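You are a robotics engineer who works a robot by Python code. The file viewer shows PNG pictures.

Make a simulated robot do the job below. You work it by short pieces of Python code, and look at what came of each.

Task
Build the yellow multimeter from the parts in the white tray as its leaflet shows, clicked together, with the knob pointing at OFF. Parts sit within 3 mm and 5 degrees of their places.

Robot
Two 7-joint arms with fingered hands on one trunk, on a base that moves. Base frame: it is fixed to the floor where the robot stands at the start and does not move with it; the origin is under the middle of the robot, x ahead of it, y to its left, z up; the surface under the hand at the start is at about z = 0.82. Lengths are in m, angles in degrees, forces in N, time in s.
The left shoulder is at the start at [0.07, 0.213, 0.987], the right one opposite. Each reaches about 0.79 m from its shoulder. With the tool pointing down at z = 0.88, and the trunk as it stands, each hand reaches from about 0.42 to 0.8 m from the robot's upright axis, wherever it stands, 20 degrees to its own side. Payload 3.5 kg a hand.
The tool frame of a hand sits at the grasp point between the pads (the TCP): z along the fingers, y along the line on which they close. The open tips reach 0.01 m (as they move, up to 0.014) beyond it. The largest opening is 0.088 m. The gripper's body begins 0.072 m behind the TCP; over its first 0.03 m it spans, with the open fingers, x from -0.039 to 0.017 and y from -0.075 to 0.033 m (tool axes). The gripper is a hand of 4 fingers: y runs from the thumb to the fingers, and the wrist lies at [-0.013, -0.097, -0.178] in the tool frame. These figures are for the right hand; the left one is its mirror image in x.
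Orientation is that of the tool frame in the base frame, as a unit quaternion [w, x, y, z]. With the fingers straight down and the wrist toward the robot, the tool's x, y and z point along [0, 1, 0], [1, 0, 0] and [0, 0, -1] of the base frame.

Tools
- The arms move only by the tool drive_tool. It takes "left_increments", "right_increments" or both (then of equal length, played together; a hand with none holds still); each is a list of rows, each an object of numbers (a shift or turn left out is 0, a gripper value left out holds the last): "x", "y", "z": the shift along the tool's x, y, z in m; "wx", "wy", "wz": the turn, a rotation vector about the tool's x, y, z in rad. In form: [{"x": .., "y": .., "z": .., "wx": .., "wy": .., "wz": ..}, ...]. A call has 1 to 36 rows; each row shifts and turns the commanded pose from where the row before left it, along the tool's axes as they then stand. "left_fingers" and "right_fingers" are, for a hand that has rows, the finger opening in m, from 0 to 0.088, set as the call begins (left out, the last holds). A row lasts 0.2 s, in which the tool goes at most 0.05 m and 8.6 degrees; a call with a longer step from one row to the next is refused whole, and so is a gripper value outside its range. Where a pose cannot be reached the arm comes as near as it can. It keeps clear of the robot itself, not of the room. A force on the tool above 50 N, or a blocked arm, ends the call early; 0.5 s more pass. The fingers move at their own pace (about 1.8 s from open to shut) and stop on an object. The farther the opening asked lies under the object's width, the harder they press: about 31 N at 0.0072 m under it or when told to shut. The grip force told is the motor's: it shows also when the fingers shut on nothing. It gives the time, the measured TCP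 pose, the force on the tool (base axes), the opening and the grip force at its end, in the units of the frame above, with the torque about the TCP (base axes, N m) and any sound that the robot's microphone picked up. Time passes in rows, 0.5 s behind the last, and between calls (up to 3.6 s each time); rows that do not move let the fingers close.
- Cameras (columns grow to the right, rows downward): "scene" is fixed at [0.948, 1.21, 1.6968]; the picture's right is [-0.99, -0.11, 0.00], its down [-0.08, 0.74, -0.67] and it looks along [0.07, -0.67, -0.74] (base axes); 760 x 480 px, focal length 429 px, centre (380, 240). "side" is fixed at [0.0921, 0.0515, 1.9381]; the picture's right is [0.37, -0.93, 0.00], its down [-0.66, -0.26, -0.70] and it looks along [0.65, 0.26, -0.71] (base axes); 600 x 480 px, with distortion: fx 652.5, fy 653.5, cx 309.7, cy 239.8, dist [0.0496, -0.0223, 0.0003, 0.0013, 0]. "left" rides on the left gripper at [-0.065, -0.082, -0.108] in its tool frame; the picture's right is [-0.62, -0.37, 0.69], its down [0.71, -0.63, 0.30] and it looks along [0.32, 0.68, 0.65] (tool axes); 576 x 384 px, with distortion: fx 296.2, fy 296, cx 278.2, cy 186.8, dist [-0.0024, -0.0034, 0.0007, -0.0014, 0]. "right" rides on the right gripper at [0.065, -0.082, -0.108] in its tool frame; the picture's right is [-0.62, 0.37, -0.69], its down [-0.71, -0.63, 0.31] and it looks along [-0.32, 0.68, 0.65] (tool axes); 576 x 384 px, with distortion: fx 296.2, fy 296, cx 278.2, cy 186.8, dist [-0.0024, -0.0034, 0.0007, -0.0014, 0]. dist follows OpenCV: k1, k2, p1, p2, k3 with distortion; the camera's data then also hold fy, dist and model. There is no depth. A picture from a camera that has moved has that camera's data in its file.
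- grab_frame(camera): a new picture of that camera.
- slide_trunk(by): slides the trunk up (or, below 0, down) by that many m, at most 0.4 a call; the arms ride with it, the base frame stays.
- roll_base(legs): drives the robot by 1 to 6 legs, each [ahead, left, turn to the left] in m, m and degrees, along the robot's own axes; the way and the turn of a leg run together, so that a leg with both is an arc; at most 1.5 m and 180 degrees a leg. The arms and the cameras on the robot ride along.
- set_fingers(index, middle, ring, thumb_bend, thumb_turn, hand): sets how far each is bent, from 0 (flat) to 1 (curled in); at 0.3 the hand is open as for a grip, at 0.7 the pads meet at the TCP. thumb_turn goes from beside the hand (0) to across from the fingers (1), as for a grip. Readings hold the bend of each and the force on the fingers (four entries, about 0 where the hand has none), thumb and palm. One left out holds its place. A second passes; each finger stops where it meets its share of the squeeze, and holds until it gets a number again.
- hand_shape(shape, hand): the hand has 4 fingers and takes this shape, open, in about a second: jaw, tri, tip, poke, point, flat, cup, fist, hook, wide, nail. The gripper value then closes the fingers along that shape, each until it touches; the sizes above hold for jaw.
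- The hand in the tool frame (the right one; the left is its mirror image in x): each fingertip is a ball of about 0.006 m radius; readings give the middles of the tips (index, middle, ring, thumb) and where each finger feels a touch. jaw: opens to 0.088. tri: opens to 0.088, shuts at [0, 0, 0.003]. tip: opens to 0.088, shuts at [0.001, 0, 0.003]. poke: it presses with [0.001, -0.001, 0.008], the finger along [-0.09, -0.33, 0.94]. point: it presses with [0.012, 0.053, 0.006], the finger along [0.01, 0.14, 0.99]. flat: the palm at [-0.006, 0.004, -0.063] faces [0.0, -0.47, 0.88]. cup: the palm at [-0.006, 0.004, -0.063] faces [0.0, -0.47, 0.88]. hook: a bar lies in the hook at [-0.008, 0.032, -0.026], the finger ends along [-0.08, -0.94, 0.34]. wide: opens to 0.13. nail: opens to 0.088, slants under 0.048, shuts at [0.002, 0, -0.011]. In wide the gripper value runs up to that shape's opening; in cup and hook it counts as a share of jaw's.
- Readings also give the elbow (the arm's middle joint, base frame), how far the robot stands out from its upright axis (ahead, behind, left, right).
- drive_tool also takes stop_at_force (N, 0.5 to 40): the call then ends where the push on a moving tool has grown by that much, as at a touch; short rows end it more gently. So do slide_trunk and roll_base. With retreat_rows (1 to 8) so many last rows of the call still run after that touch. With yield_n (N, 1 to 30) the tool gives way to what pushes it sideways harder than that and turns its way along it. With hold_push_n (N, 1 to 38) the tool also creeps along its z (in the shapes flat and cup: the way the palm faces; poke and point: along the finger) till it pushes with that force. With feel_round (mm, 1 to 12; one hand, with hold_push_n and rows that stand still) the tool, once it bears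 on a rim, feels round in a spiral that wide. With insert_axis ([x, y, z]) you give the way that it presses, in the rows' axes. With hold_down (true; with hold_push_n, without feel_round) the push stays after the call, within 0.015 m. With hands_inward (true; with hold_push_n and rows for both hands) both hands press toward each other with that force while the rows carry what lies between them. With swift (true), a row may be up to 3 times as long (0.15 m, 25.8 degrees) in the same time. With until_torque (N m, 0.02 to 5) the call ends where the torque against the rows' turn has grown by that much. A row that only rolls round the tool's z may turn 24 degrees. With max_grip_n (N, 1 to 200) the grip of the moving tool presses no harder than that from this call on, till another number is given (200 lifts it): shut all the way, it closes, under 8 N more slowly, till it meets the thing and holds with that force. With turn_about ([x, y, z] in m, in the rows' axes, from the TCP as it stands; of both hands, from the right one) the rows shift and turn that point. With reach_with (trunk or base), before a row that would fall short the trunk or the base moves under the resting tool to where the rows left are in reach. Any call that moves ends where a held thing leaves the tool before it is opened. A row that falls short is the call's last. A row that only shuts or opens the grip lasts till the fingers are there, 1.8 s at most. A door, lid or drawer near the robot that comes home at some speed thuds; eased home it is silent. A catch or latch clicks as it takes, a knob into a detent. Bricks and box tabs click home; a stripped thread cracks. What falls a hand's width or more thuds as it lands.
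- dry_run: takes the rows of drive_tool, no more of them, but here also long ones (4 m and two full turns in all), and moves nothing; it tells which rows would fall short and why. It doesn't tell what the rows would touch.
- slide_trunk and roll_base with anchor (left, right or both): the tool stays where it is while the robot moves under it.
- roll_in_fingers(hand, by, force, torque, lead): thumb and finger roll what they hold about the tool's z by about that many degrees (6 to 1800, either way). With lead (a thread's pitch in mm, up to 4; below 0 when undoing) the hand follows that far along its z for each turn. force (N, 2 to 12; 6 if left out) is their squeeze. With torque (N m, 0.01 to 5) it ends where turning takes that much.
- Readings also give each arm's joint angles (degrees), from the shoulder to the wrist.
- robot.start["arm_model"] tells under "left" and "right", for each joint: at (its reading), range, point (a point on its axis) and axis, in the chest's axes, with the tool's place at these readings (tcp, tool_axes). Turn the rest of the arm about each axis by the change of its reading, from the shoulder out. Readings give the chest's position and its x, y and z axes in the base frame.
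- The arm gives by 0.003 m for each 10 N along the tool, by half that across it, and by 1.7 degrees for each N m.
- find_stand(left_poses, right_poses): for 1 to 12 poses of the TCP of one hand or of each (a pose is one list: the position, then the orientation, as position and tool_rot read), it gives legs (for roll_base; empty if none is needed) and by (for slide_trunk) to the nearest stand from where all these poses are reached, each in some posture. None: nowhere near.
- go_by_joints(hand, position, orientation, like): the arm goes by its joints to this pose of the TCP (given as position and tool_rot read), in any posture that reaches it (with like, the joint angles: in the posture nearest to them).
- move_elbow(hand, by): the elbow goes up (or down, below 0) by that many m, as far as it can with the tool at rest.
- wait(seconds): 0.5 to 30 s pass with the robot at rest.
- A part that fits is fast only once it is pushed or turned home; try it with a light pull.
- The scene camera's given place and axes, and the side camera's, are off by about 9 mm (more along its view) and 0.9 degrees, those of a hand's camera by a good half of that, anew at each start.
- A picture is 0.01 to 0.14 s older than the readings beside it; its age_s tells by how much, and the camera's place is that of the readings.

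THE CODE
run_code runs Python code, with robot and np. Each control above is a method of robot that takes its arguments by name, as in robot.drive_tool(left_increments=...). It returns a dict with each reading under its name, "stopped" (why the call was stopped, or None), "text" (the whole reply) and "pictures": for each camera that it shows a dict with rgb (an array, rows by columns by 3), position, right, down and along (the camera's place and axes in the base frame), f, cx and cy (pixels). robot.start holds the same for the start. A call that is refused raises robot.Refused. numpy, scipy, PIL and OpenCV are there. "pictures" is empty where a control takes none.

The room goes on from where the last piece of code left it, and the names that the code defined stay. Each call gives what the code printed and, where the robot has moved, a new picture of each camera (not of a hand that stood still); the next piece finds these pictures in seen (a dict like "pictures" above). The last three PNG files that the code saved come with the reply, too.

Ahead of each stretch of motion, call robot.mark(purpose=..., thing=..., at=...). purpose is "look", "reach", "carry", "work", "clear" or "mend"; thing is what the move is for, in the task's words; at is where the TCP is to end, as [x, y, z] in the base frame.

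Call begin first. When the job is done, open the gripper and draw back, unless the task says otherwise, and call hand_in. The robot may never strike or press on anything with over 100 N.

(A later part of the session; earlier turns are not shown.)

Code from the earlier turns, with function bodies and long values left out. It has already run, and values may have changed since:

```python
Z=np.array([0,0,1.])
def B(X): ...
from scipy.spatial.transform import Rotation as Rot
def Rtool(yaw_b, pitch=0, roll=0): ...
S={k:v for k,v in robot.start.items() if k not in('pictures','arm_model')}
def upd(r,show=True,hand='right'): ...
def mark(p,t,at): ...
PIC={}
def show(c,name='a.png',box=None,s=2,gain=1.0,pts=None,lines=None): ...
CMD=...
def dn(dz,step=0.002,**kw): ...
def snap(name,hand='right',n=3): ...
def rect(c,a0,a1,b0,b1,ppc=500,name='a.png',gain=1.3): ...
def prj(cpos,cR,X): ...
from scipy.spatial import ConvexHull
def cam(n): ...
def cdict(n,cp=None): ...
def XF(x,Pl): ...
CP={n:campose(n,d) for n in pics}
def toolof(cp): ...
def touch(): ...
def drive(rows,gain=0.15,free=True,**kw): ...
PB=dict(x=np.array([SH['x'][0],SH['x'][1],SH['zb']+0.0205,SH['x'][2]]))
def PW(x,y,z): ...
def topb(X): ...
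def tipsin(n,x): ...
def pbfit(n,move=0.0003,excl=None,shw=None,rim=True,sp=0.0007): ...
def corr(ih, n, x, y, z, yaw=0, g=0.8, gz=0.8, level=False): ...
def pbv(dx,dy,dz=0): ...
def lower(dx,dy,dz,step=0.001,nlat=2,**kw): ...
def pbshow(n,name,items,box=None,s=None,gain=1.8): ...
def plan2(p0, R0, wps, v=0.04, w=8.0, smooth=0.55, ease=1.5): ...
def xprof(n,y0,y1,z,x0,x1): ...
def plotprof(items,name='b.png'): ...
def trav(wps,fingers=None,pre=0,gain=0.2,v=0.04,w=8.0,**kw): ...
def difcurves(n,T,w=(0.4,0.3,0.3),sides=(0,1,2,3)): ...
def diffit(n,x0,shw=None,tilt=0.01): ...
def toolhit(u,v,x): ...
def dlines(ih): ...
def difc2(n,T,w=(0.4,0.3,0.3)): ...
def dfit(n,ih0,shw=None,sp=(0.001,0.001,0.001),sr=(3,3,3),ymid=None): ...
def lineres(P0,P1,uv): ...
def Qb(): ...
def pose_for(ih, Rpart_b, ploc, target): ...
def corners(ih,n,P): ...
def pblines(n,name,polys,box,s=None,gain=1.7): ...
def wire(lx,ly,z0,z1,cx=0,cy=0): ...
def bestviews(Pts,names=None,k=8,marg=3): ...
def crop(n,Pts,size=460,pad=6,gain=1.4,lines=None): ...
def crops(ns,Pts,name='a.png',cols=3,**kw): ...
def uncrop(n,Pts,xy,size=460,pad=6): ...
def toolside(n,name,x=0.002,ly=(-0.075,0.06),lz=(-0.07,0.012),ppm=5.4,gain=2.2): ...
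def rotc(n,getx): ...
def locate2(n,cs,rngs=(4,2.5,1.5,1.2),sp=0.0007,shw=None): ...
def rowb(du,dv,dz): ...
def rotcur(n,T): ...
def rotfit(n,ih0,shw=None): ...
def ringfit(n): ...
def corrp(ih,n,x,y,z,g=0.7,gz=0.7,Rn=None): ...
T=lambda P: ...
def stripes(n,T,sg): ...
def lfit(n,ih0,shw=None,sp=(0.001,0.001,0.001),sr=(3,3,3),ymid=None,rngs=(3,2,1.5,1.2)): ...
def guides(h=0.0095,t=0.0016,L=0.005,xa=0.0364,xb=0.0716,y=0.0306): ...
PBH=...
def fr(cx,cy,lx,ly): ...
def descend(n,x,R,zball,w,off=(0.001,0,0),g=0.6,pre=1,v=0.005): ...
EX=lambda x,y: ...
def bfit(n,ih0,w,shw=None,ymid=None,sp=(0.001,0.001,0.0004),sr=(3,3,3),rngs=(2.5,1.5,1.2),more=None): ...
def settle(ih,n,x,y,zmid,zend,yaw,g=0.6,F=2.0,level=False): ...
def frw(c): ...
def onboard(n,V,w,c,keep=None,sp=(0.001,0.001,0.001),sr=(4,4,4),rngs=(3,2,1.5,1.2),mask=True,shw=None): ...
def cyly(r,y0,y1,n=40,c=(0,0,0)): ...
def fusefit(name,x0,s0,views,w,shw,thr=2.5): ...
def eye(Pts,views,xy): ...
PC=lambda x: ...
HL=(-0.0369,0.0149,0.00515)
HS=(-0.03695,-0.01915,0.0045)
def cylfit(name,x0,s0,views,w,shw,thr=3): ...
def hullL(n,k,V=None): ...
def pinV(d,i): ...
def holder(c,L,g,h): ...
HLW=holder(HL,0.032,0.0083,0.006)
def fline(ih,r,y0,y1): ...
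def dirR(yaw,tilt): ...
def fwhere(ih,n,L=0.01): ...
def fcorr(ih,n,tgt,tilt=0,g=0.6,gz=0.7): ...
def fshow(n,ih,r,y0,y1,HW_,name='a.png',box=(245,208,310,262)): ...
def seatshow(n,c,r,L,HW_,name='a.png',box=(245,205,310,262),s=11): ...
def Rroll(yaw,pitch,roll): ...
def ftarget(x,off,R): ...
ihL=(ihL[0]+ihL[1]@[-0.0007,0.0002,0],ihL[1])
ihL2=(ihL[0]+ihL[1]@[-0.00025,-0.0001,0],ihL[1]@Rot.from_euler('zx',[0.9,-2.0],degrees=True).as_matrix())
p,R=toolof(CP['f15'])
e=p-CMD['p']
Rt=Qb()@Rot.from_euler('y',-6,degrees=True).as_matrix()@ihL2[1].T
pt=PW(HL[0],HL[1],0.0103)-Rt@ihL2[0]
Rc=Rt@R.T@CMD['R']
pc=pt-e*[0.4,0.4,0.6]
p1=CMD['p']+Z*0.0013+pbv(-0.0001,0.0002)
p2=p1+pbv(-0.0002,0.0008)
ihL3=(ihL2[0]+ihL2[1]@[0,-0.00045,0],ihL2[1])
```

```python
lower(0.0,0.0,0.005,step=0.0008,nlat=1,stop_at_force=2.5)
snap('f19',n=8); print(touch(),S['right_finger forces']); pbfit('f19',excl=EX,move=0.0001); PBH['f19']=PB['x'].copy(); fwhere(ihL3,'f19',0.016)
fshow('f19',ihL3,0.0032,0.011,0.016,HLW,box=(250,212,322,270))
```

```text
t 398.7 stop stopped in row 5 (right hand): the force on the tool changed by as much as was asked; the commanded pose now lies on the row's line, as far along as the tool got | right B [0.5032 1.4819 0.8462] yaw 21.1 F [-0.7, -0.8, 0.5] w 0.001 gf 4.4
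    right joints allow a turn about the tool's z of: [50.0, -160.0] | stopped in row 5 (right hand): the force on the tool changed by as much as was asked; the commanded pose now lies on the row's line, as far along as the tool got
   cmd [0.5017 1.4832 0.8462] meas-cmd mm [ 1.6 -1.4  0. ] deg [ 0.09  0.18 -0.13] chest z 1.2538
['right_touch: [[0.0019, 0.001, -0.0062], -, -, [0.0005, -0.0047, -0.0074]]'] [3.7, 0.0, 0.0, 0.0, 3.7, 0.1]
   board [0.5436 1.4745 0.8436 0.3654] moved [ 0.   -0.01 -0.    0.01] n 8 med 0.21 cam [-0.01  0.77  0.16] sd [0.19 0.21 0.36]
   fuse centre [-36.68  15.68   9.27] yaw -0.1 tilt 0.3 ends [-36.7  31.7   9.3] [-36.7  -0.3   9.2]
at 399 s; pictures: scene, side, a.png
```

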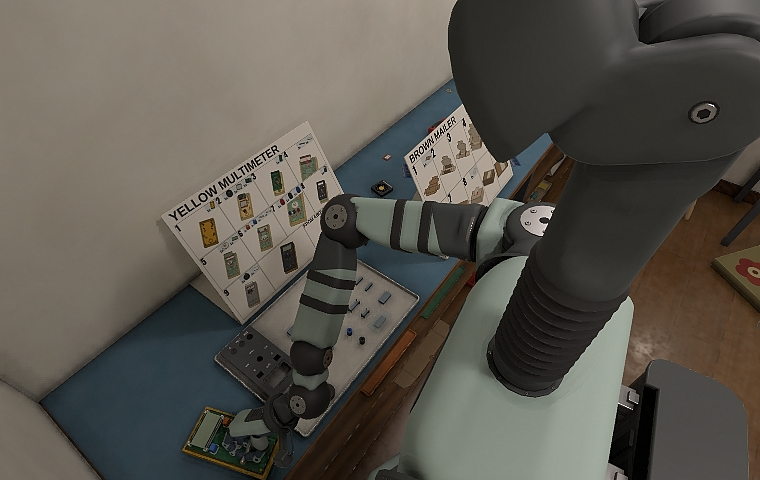

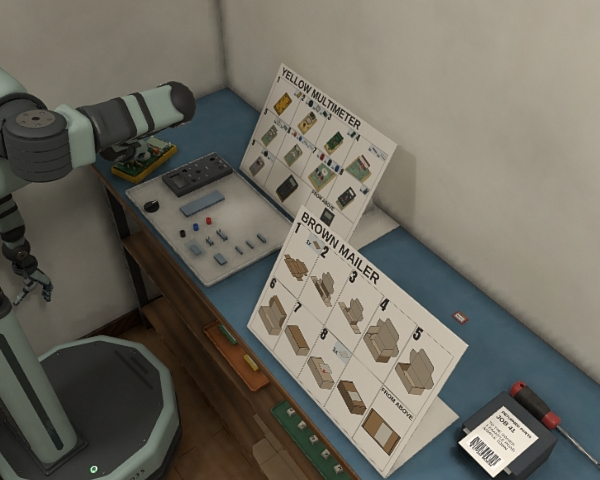

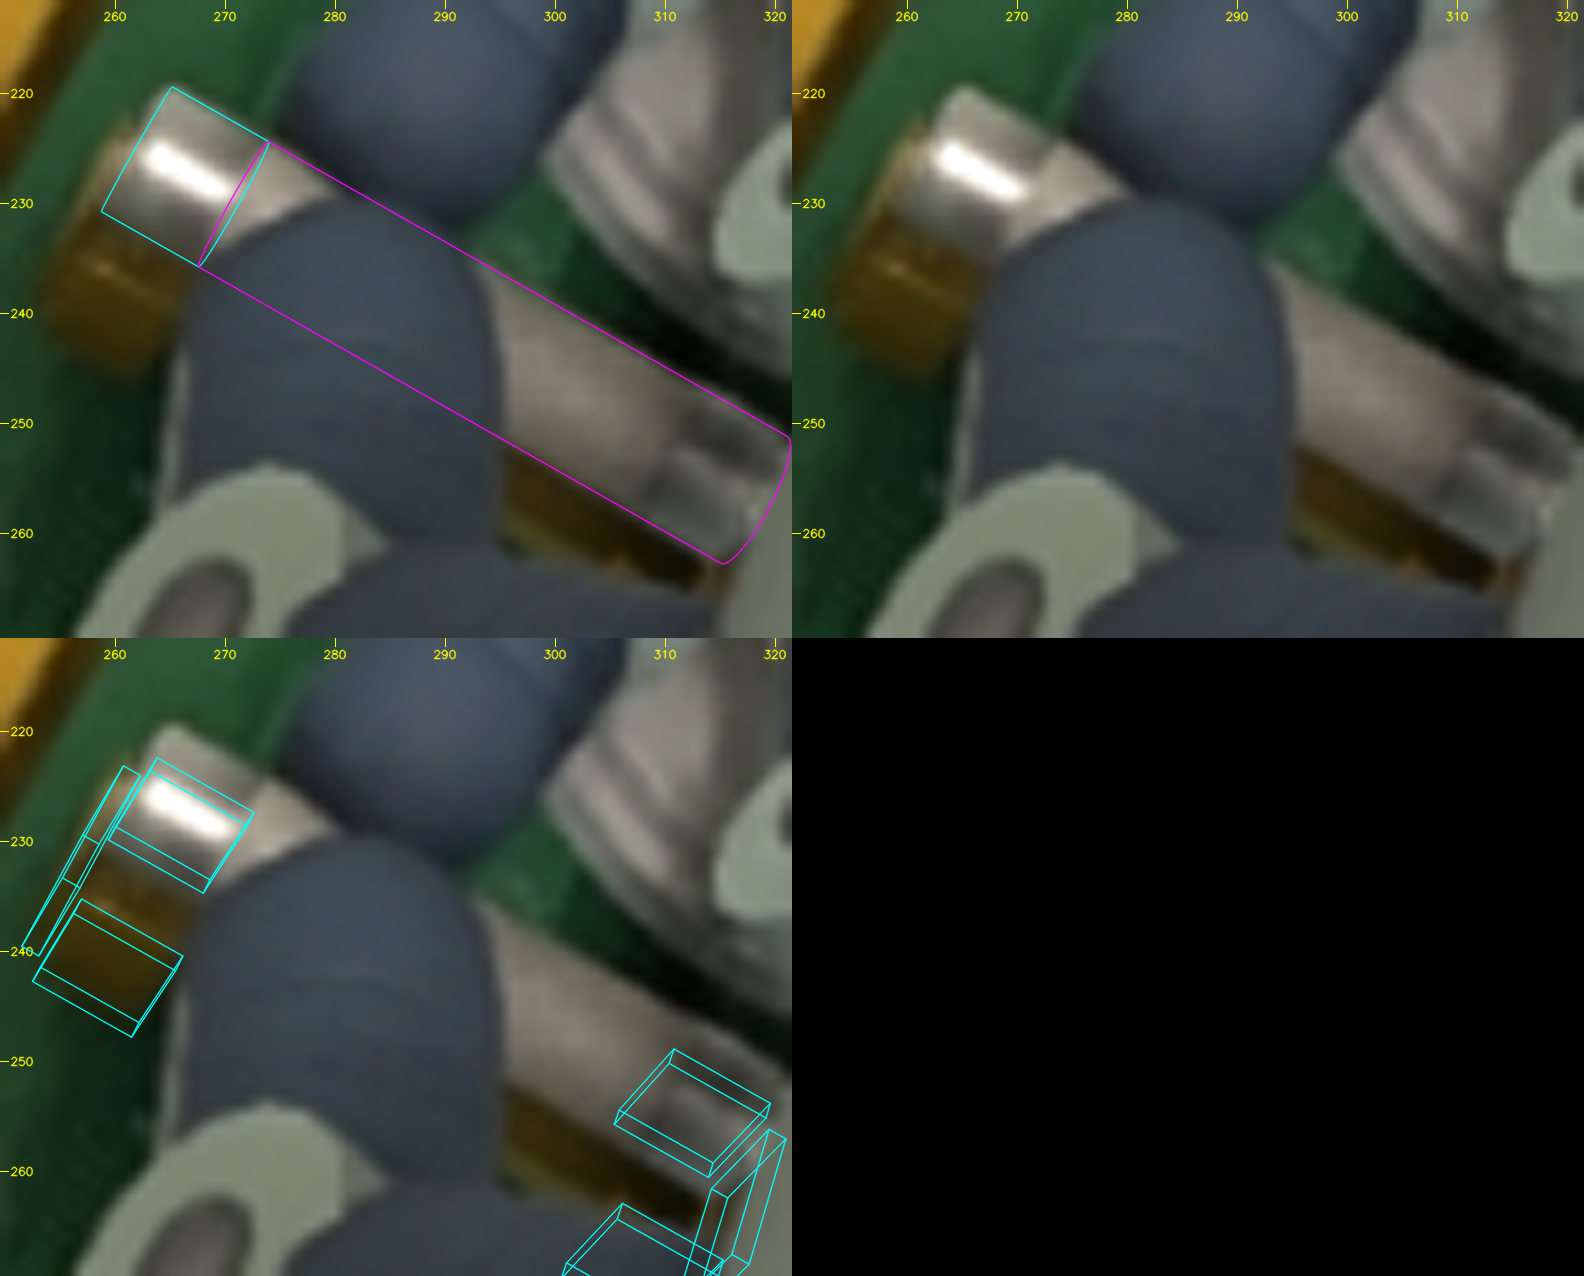

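```python
p1=CMD['p']+Z*0.0002+pbv(-0.0001,-0.0008)
trav([(p1,CMD['R'],0.0004),(p1-Z*0.004,CMD['R'],0.0009)],free=False,gain=0,stop_at_force=3.0)
snap('f20',n=8); print(touch(),S['right_finger forces']); pbfit('f20',excl=EX,move=0.0001); PBH['f20']=PB['x'].copy(); fwhere(ihL3,'f20',0.016)
fshow('f20',ihL3,0.0032,0.011,0.016,HLW,box=(250,212,322,270))
```

```text
t 400.8 stop stopped in row 8 (right hand): the force on the tool changed by as much as was asked; the commanded pose now lies on the row's line, as far along as the tool got | right B [0.5028 1.4818 0.8443] yaw 21.1 F [-0.8, -0.6, 0.4] w 0.0009 gf 4.1
    right joints allow a turn about the tool's z of: [50.0, -160.0] | stopped in row 8 (right hand): the force on the tool changed by as much as was asked; the commanded pose now lies on the row's line, as far along as the tool got
   cmd [0.5019 1.4824 0.8443] meas-cmd mm [ 0.9 -0.6  0. ] deg [ 0.09  0.18 -0.13] chest z 1.2538
['right_touch: [[0.002, 0.0009, -0.0053], -, -, [0.0019, -0.0054, -0.0071]]'] [3.8, 0.0, 0.1, 0.0, 3.9, 0.0]
   board [0.5436 1.4745 0.8436 0.3659] moved [-0.   -0.01 -0.    0.03] n 8 med 0.35 cam [0.24 0.54 0.42] sd [0.19 0.22 0.37]
   fuse centre [-36.4   14.67   8.36] yaw -0.1 tilt 0.3 ends [-36.4  30.7   8.4] [-36.4  -1.3   8.3]
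at 401 s; pictures: scene, side, a.png
```

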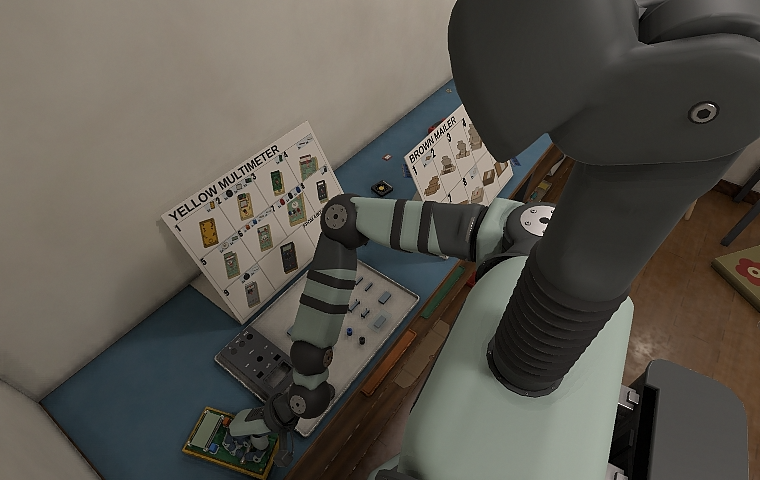

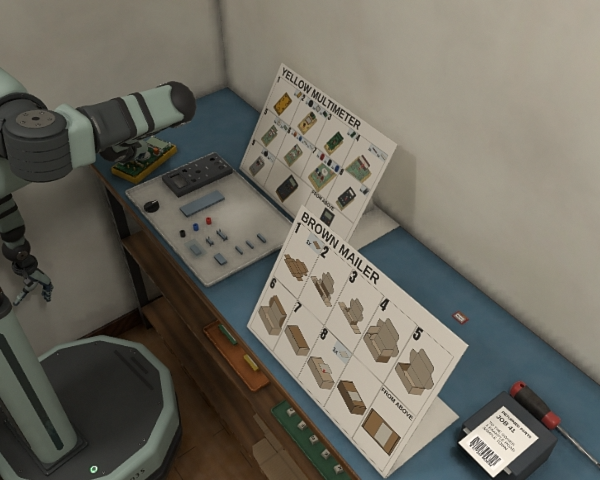

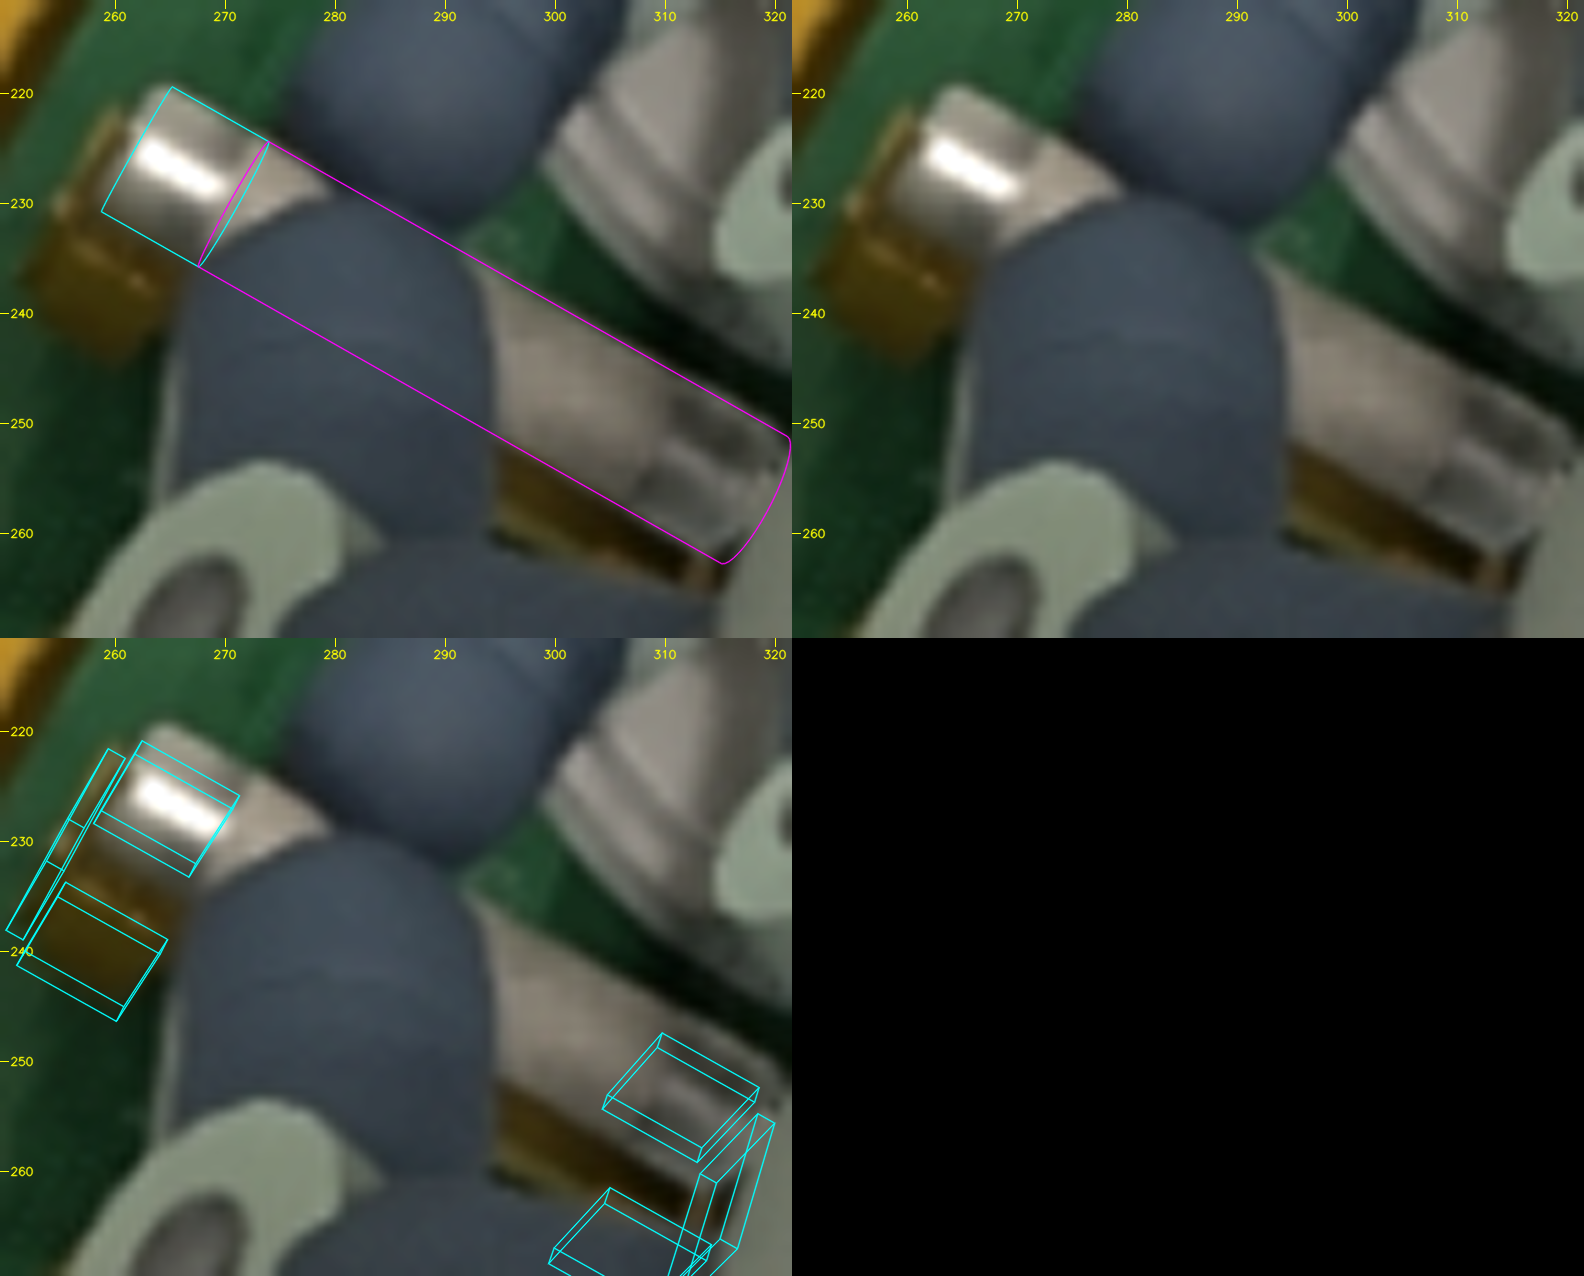

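```python
mark('work','long fuse',CMD['p']-Z*0.003)
lower(-0.0003,-0.0002,0.007,step=0.001,nlat=1,stop_at_force=9.0)
snap('f21',n=8); print(touch(),S['right_finger forces']); pbfit('f21',excl=EX,move=0.0001); PBH['f21']=PB['x'].copy(); fwhere(ihL3,'f21',0.016)
seatshow('f21',HL,0.0032,0.016,HLW,box=(252,212,322,270),s=10)
```

```text
t 402.8 stop stopped in row 7 (right hand): the force on the tool changed by as much as was asked; the commanded pose now lies on the row's line, as far along as the tool got | right B [0.503  1.4817 0.8445] yaw 21.1 F [0.8, -0.8, 1.6] w 0.0011 gf 3.8
    right joints allow a turn about the tool's z of: [50.0, -160.0] | stopped in row 7 (right hand): the force on the tool changed by as much as was asked; the commanded pose now lies on the row's line, as far along as the tool got
   cmd [0.5017 1.4822 0.8442] meas-cmd mm [ 1.3 -0.5  0.3] deg [ 0.16  0.03 -0.16] chest z 1.2538
['right_touch: [[0.0028, 0.0008, -0.0075], -, -, [0.0021, -0.0066, -0.0079]]'] [4.8, 0.0, 0.0, 0.1, 4.9, 0.0]
   board [0.5436 1.4745 0.8436 0.3662] moved [ 0.01 -0.01 -0.    0.02] n 6 med 0.25 cam [-0.33  0.76  0.46] sd [0.2  0.22 0.38]
   fuse centre [-36.65  14.73   7.81] yaw -0.1 tilt 0.2 ends [-36.6  30.7   7.9] [-36.7  -1.3   7.7]
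at 403 s; pictures: scene, side, a.png
```

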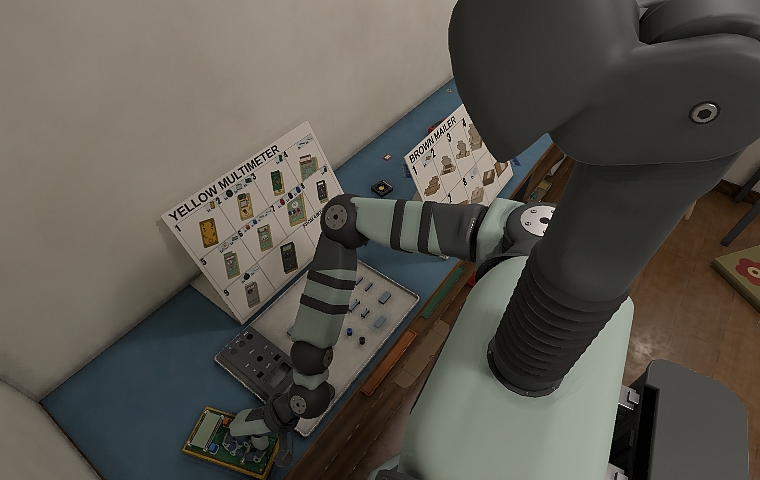

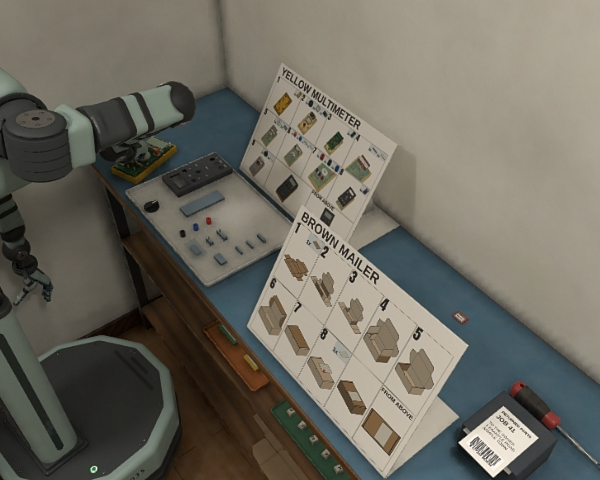

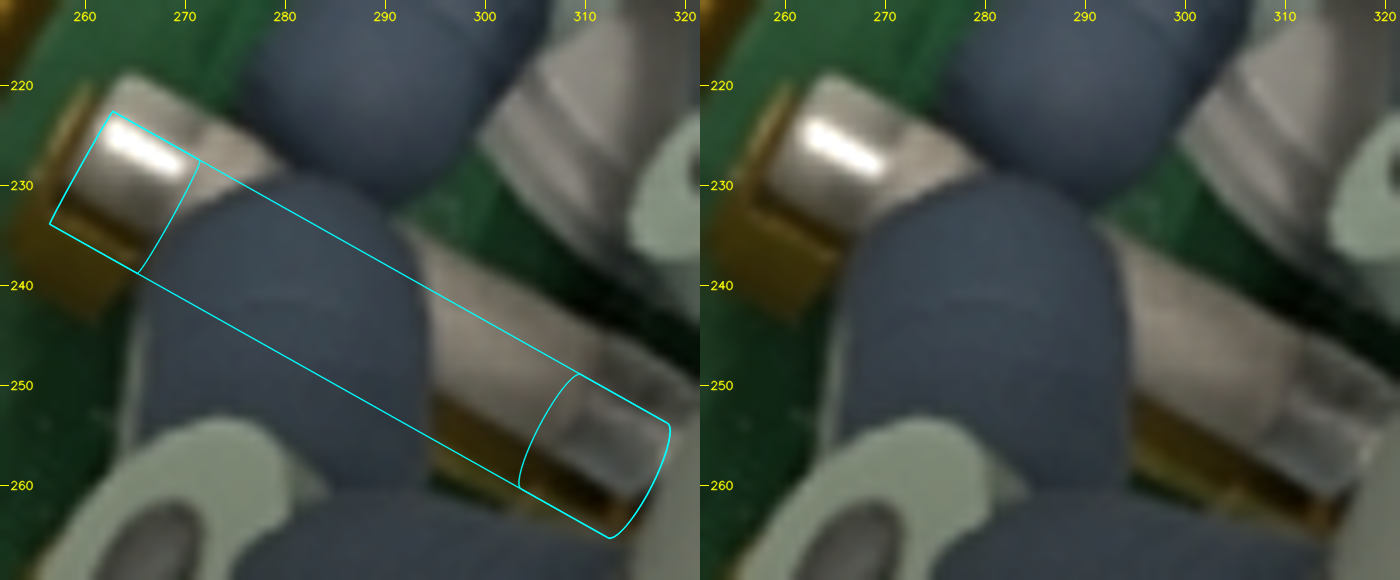

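```python
mark('clear','long fuse',CMD['p']+Z*0.025)
dn(-0.0004,step=0.001)
r=drive([{},rowb(0,0,0.0005),rowb(0,0,0.002),rowb(0,0,0.003)],right_fingers=0.013,gain=0,free=False); print(touch())
snap('f22',n=6); pbfit('f22',excl=EX,move=0.0001); PBH['f22']=PB['x'].copy()
seatshow('f22',HL,0.0032,0.016,HLW,box=(245,212,322,275),s=9)
rect(cdict('o3'),2.3,2.8,1.45,1.8,2000,'b.png',1.3)
```

```text
t 403.0 stop None | right B [0.503  1.4817 0.8444] yaw 21.1 F [0.1, -0.5, 2.8] w 0.0011 gf 4.6
    right joints allow a turn about the tool's z of: [50.0, -160.0]
   cmd [0.5017 1.4822 0.8446] meas-cmd mm [ 1.3 -0.5 -0.2] deg [ 0.11  0.2  -0.21] chest z 1.2538
t 405.1 stop None | right B [0.5026 1.4818 0.8497] yaw 21.1 F [-0.4, 0.0, 0.5] w 0.0149 gf 0.0
    right joints allow a turn about the tool's z of: [70.0, -160.0]
   cmd [0.5017 1.4822 0.8501] meas-cmd mm [ 0.9 -0.3 -0.4] deg [ 0.09  0.18 -0.13] chest z 1.2538
[]
   board [0.5436 1.4745 0.8436 0.3662] moved [-0.02  0.01 -0.   -0.  ] n 7 med 0.26 cam [ 0.82 -0.46  1.46] sd [0.24 0.29 0.54]
at 405 s; pictures: scene, right, side, a.png, b.png
```

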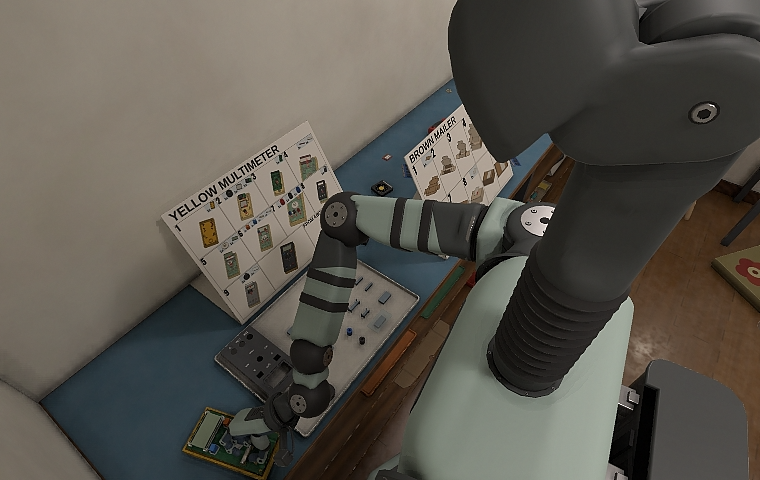

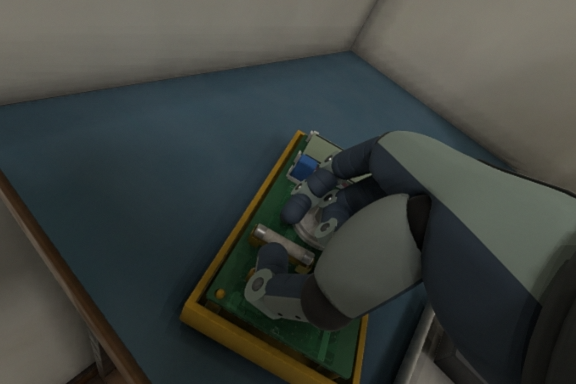

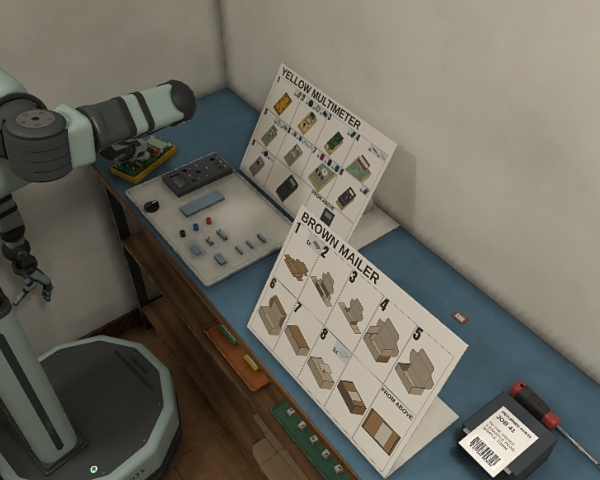

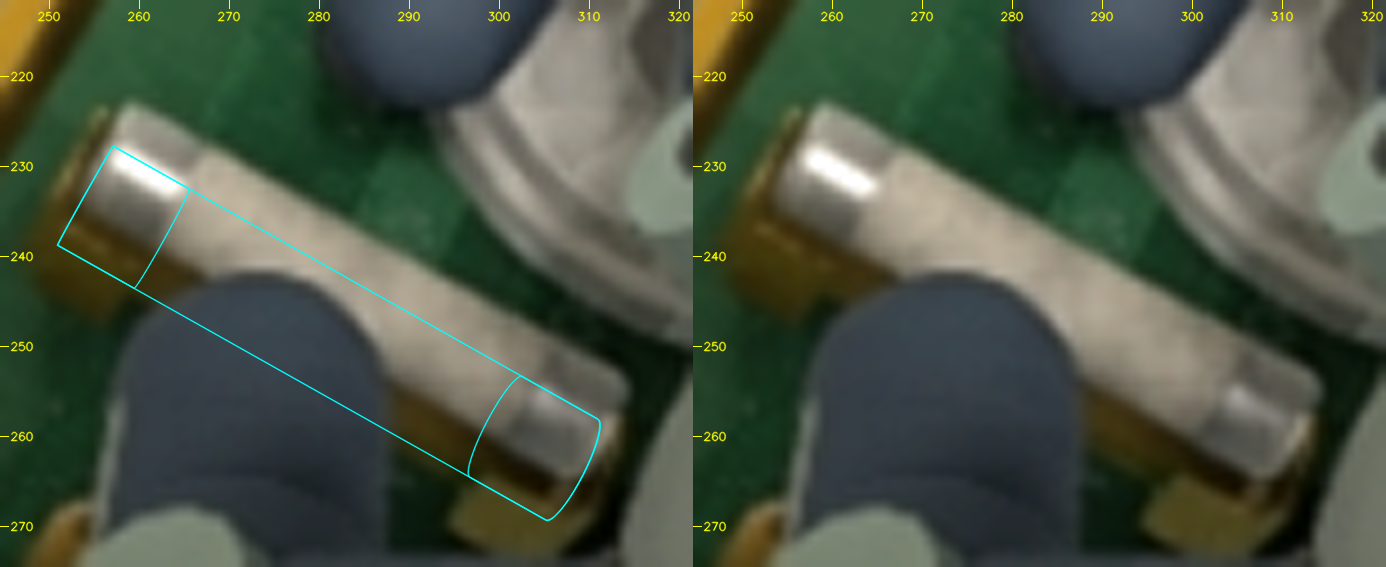

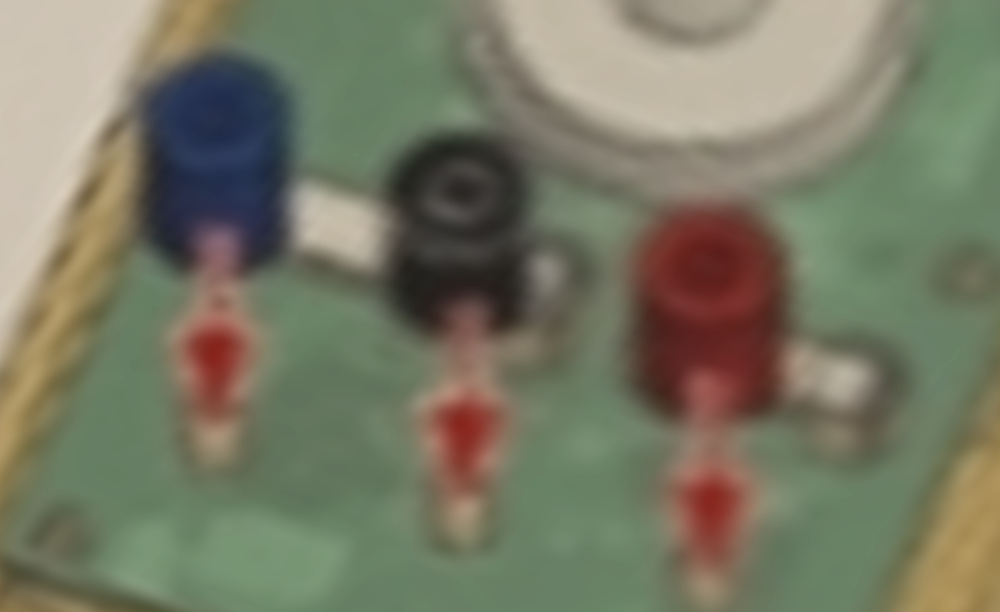

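```python
yb=np.degrees(PB['x'][3]); RP=Rtool(yb,18); IB=np.array([0.001,0.0085,0.003])
def presspose(x,y,zball,R=None): R=RP if R is None else R; return PW(x,y,zball)-R@IB
hv=presspose(HL[0],HL[1],0.0088+0.0032+0.006+0.003)
mark('reach','long fuse',hv)
trav([(CMD['p']+Z*0.012,CMD['R'],0.008),(hv+Z*0.012,Rtool(yb,6),0.008)],w=7.5)
r=robot.hand_shape(shape='tip',hand='right'); upd(r)
snap('f23',n=6); pbfit('f23',excl=EX); PBH['f23']=PB['x'].copy()
trav([(hv+Z*0.010,Rtool(yb,12),0.002),(hv,RP,0.003)],fingers=0.005,pre=2,w=2.5,max_grip_n=10)
snap('f24',n=6); pbfit('f24',excl=EX); PBH['f24']=PB['x'].copy(); tipsin('f24',PB['x']); print(S['right_fingertips'])
def both(n,name,box,s):
    Ls=[]
    for c,r,L in ((HL,0.0032,0.016),(HS,0.0026,0.01)):
        uv=prj(*cam(n),XF(PB['x'],cyly(r,-L,L,c=c))); h=ConvexHull(uv).vertices; Ls.append(uv[np.r_[h,h[0]]])
    al=np.concatenate(Ls); 
    if box is None: box=(al[:,0].min()-10,al[:,1].min()-14,al[:,0].max()+10,al[:,1].max()+10)
    show(PIC[n],name,box,s,1.8,lines=Ls)
both('f23','a.png',None,10)
```

```text
t 407.0 stop None | right B [0.4986 1.4708 0.8816] yaw 20.9 F [0.7, 0.0, -0.6] w 0.0142 gf 0.1
    right joints allow a turn about the tool's z of: [10.0, -130.0]
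   cmd [0.4974 1.4717 0.8821] meas-cmd mm [ 1.1 -0.9 -0.5] deg [ 0.1   0.07 -0.08] chest z 1.2538
t 407.9 stop None | right B [0.4985 1.471  0.8813] yaw 20.9 F [0.3, -1.1, -0.4] w 0.0787 gf 0.1
   board [0.5435 1.4745 0.8436 0.3593] moved [-0.08  0.03 -0.   -0.39] n 27 med 0.12 cam [ 0.45 -0.15  0.35] sd [0.29 0.3  0.23]
t 415.5 stop None | right B [0.4976 1.4728 0.8696] yaw 20.8 F [-0.3, 0.2, -0.1] w 0.0061 gf 0.0
    right joints allow a turn about the tool's z of: [10.0, -120.0]
   cmd [0.4974 1.4717 0.8701] meas-cmd mm [ 0.2  1.1 -0.5] deg [-0.17  0.07 -0.17] chest z 1.2538
   board [0.5434 1.4747 0.8436 0.3549] moved [-0.09  0.17 -0.   -0.25] n 20 med 0.29 cam [ 0.53 -0.9   0.79] sd [0.28 0.3  0.22]
   tips in part: index [-35.5  13.6  19.8] thumb [-51.5  12.2  26.1] []
[[0.001, 0.0083, 0.0037], [-0.0073, -0.0025, -0.0398], [-0.0204, -0.0063, -0.047], [-0.0002, -0.0089, 0.0027]]
at 416 s; pictures: scene, right, side, a.png
```

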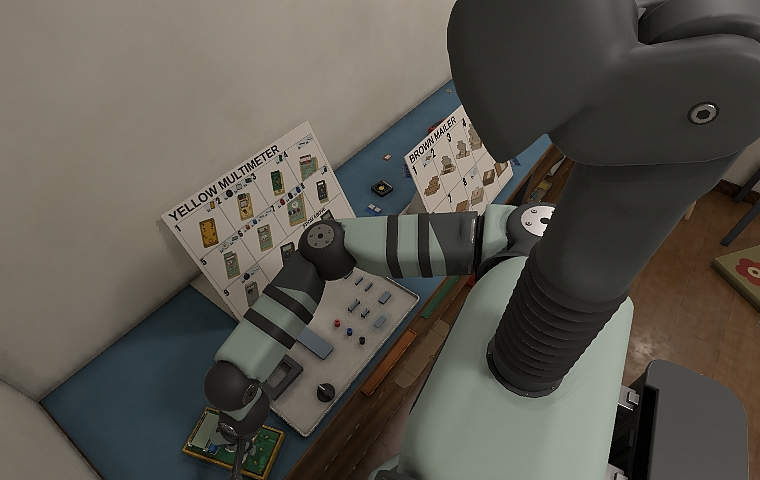

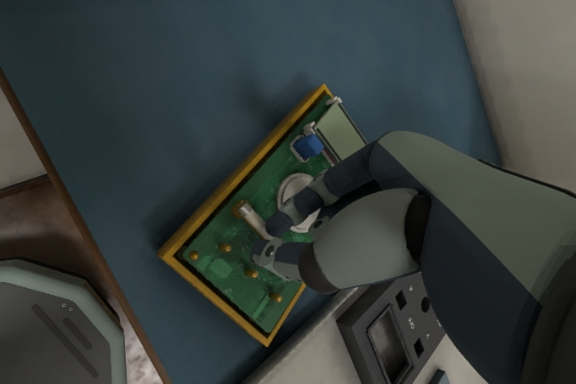

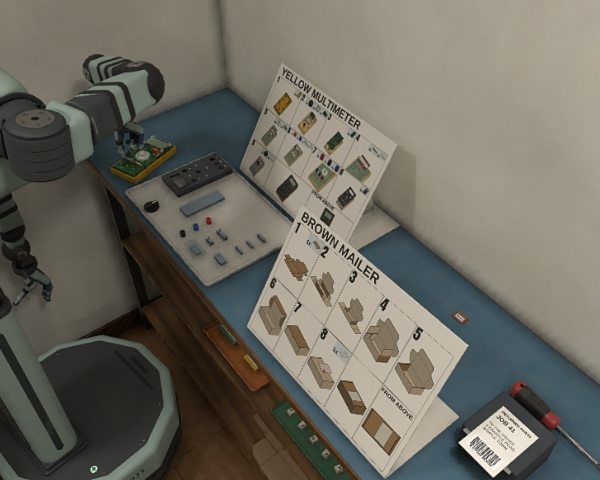

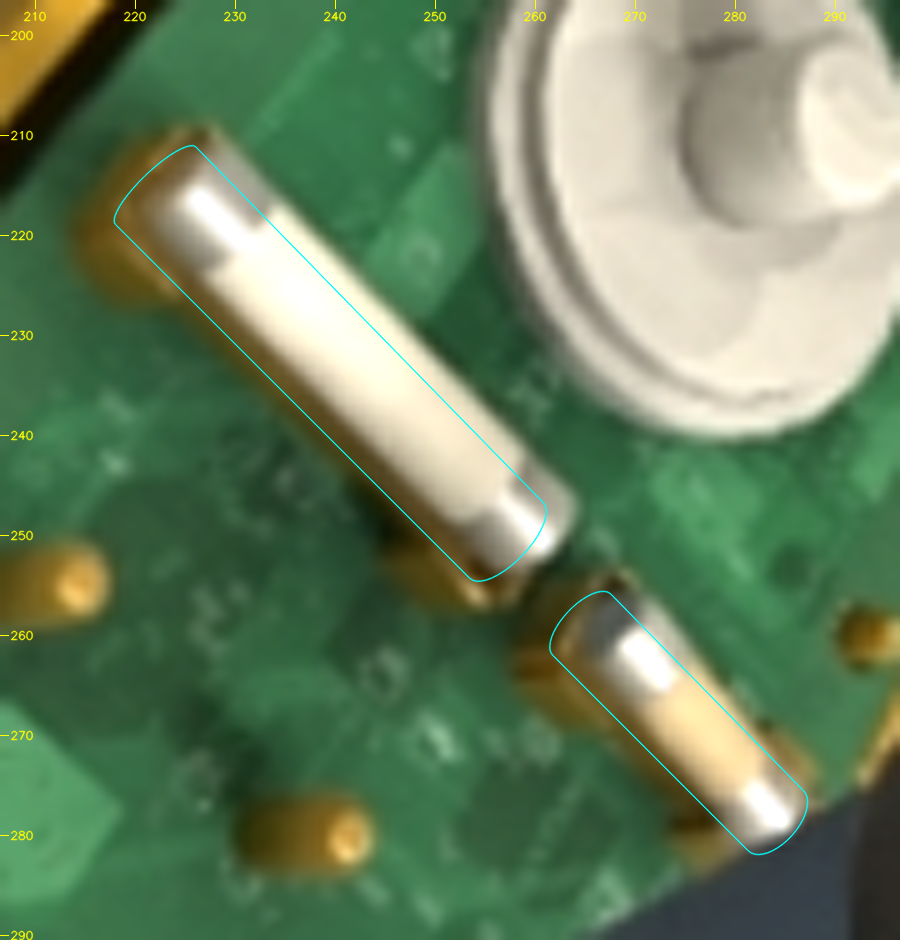

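```python
import inspect,time
both('f24','a.png',(200,150,400,300),6)
show(PIC['f24'],'b.png',None,2,1.5)
print(S['right_fingertips'],S['right_contact_force'],S['right_grip_width'])
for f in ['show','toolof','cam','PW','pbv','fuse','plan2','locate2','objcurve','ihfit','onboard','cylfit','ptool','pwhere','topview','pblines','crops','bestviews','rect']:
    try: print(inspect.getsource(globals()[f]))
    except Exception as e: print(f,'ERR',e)
```

```text
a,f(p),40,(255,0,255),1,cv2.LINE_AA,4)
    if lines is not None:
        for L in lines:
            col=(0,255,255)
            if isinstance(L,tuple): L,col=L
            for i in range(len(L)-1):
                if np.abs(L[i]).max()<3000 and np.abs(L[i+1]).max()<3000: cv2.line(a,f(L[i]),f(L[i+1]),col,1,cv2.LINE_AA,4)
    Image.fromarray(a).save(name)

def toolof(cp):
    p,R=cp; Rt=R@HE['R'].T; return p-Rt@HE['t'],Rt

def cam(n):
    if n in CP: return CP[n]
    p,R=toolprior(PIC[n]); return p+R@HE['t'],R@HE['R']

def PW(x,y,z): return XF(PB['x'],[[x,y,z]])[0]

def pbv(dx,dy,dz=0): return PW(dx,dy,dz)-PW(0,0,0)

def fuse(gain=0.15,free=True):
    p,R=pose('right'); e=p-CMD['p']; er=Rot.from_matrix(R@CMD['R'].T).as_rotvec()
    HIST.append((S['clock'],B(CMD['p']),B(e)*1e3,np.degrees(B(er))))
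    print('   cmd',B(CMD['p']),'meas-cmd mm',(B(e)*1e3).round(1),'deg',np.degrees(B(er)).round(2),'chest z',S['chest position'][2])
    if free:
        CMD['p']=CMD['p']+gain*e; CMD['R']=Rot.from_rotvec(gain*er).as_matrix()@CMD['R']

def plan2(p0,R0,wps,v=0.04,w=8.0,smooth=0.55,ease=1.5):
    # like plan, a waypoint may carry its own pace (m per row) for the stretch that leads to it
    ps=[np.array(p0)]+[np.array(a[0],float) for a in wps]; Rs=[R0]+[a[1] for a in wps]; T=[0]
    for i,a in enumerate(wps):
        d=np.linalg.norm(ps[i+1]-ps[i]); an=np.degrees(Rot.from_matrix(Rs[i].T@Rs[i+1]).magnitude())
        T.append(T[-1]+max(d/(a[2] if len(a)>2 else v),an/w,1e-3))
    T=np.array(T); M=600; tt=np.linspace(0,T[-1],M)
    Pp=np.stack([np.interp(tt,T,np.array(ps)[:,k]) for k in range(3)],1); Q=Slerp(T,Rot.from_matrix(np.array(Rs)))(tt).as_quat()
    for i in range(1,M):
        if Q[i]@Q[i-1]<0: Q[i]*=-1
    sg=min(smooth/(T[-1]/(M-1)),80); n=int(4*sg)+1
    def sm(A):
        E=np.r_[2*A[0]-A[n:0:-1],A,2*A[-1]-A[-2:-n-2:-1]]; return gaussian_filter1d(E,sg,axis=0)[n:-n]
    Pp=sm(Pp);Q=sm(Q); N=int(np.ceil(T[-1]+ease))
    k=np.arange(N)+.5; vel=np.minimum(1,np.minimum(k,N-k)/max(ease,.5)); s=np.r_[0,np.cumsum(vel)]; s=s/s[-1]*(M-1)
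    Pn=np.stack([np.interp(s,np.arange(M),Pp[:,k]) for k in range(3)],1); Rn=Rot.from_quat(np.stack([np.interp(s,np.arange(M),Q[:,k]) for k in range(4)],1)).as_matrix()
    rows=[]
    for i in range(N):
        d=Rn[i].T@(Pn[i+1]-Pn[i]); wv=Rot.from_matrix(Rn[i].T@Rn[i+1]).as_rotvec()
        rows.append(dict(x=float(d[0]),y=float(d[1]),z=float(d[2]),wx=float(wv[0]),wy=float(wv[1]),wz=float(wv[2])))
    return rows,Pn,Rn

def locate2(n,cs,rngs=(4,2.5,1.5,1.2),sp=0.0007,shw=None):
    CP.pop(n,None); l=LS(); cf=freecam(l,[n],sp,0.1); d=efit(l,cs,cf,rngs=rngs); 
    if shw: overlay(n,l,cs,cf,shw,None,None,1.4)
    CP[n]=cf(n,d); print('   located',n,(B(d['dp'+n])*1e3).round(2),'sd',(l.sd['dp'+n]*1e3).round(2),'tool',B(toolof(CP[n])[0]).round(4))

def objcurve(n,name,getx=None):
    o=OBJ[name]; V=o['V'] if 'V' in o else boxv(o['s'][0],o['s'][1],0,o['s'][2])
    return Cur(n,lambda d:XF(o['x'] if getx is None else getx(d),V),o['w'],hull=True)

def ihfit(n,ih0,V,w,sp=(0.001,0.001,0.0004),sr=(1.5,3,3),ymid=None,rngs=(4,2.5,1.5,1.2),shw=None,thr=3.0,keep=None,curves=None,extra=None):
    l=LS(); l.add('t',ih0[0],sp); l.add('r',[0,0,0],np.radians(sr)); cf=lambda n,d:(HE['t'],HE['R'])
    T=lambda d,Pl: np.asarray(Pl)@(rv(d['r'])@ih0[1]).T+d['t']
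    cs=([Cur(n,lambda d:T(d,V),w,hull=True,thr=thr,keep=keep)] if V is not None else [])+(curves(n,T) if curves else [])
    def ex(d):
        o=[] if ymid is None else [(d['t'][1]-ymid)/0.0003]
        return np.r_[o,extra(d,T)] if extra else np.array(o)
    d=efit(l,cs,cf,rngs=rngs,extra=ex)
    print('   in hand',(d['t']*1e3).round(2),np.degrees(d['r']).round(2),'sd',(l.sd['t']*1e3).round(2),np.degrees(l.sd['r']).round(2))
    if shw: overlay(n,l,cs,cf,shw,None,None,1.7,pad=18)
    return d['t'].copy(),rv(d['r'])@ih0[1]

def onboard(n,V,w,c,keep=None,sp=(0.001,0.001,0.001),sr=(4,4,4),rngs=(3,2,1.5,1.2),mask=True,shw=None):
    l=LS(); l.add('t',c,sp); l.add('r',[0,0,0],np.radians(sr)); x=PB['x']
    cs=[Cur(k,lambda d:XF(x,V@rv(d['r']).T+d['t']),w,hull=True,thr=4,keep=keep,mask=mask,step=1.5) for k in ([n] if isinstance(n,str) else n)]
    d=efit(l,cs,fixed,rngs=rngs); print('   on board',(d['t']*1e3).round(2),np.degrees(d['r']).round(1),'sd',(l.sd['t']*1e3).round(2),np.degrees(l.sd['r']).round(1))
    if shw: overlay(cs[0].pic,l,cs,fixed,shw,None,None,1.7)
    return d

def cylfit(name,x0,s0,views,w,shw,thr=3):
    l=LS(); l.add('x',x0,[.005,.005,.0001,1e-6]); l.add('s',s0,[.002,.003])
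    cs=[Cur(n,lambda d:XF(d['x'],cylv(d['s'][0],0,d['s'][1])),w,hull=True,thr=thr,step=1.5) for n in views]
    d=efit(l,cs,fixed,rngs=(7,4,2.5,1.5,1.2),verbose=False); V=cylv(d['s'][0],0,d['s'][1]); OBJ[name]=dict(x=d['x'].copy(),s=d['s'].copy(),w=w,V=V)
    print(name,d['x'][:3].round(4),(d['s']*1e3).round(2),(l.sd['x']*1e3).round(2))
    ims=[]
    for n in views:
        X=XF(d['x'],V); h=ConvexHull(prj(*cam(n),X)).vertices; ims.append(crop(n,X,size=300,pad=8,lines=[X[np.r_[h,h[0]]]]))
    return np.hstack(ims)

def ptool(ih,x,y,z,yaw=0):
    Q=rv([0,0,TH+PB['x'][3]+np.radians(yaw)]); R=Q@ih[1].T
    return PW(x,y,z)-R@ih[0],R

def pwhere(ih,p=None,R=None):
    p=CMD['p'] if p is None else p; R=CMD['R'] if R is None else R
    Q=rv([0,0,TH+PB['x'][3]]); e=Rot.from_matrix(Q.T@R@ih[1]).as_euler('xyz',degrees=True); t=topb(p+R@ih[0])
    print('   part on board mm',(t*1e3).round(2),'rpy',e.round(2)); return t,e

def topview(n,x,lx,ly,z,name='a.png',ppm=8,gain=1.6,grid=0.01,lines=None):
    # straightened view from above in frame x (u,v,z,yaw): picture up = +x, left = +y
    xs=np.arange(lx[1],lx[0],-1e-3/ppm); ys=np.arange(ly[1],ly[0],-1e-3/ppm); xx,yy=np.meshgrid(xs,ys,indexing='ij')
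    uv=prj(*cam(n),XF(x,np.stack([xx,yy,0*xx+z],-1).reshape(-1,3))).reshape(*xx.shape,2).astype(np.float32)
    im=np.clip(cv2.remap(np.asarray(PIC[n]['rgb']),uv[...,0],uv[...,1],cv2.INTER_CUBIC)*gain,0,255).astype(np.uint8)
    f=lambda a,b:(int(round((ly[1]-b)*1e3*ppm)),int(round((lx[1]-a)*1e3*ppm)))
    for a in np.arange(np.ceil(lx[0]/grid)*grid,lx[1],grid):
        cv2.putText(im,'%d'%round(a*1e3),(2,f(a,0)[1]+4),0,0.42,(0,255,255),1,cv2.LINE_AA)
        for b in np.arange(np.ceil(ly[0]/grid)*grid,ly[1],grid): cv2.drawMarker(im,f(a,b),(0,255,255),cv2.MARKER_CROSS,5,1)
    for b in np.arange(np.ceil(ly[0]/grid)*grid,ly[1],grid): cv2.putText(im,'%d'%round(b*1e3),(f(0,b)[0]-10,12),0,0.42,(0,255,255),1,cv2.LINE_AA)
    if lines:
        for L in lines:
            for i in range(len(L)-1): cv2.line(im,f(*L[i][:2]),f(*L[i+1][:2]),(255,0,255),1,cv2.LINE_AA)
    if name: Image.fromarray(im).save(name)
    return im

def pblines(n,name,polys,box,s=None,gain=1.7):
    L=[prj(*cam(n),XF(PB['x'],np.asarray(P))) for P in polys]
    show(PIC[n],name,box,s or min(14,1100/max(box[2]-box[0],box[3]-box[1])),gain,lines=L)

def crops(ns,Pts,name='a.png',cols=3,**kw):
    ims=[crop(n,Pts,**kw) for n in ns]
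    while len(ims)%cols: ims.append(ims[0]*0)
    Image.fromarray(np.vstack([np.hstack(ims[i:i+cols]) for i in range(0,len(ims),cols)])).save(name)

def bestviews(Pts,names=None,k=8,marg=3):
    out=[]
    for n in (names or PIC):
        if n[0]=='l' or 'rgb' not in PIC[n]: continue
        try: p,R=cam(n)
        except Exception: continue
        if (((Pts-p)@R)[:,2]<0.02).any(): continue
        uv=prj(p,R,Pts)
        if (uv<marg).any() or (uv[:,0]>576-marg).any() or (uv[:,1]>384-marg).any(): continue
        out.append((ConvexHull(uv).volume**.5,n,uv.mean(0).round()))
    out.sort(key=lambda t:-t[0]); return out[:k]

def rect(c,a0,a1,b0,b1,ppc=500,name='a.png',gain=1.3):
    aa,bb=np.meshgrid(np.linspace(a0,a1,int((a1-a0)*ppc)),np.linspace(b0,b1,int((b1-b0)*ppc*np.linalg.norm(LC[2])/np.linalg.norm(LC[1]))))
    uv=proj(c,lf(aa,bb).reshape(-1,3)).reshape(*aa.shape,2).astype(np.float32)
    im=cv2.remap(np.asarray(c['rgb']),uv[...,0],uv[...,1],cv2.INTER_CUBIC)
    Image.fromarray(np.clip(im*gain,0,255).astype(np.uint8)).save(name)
at 416 s; pictures: a.png, b.png
```

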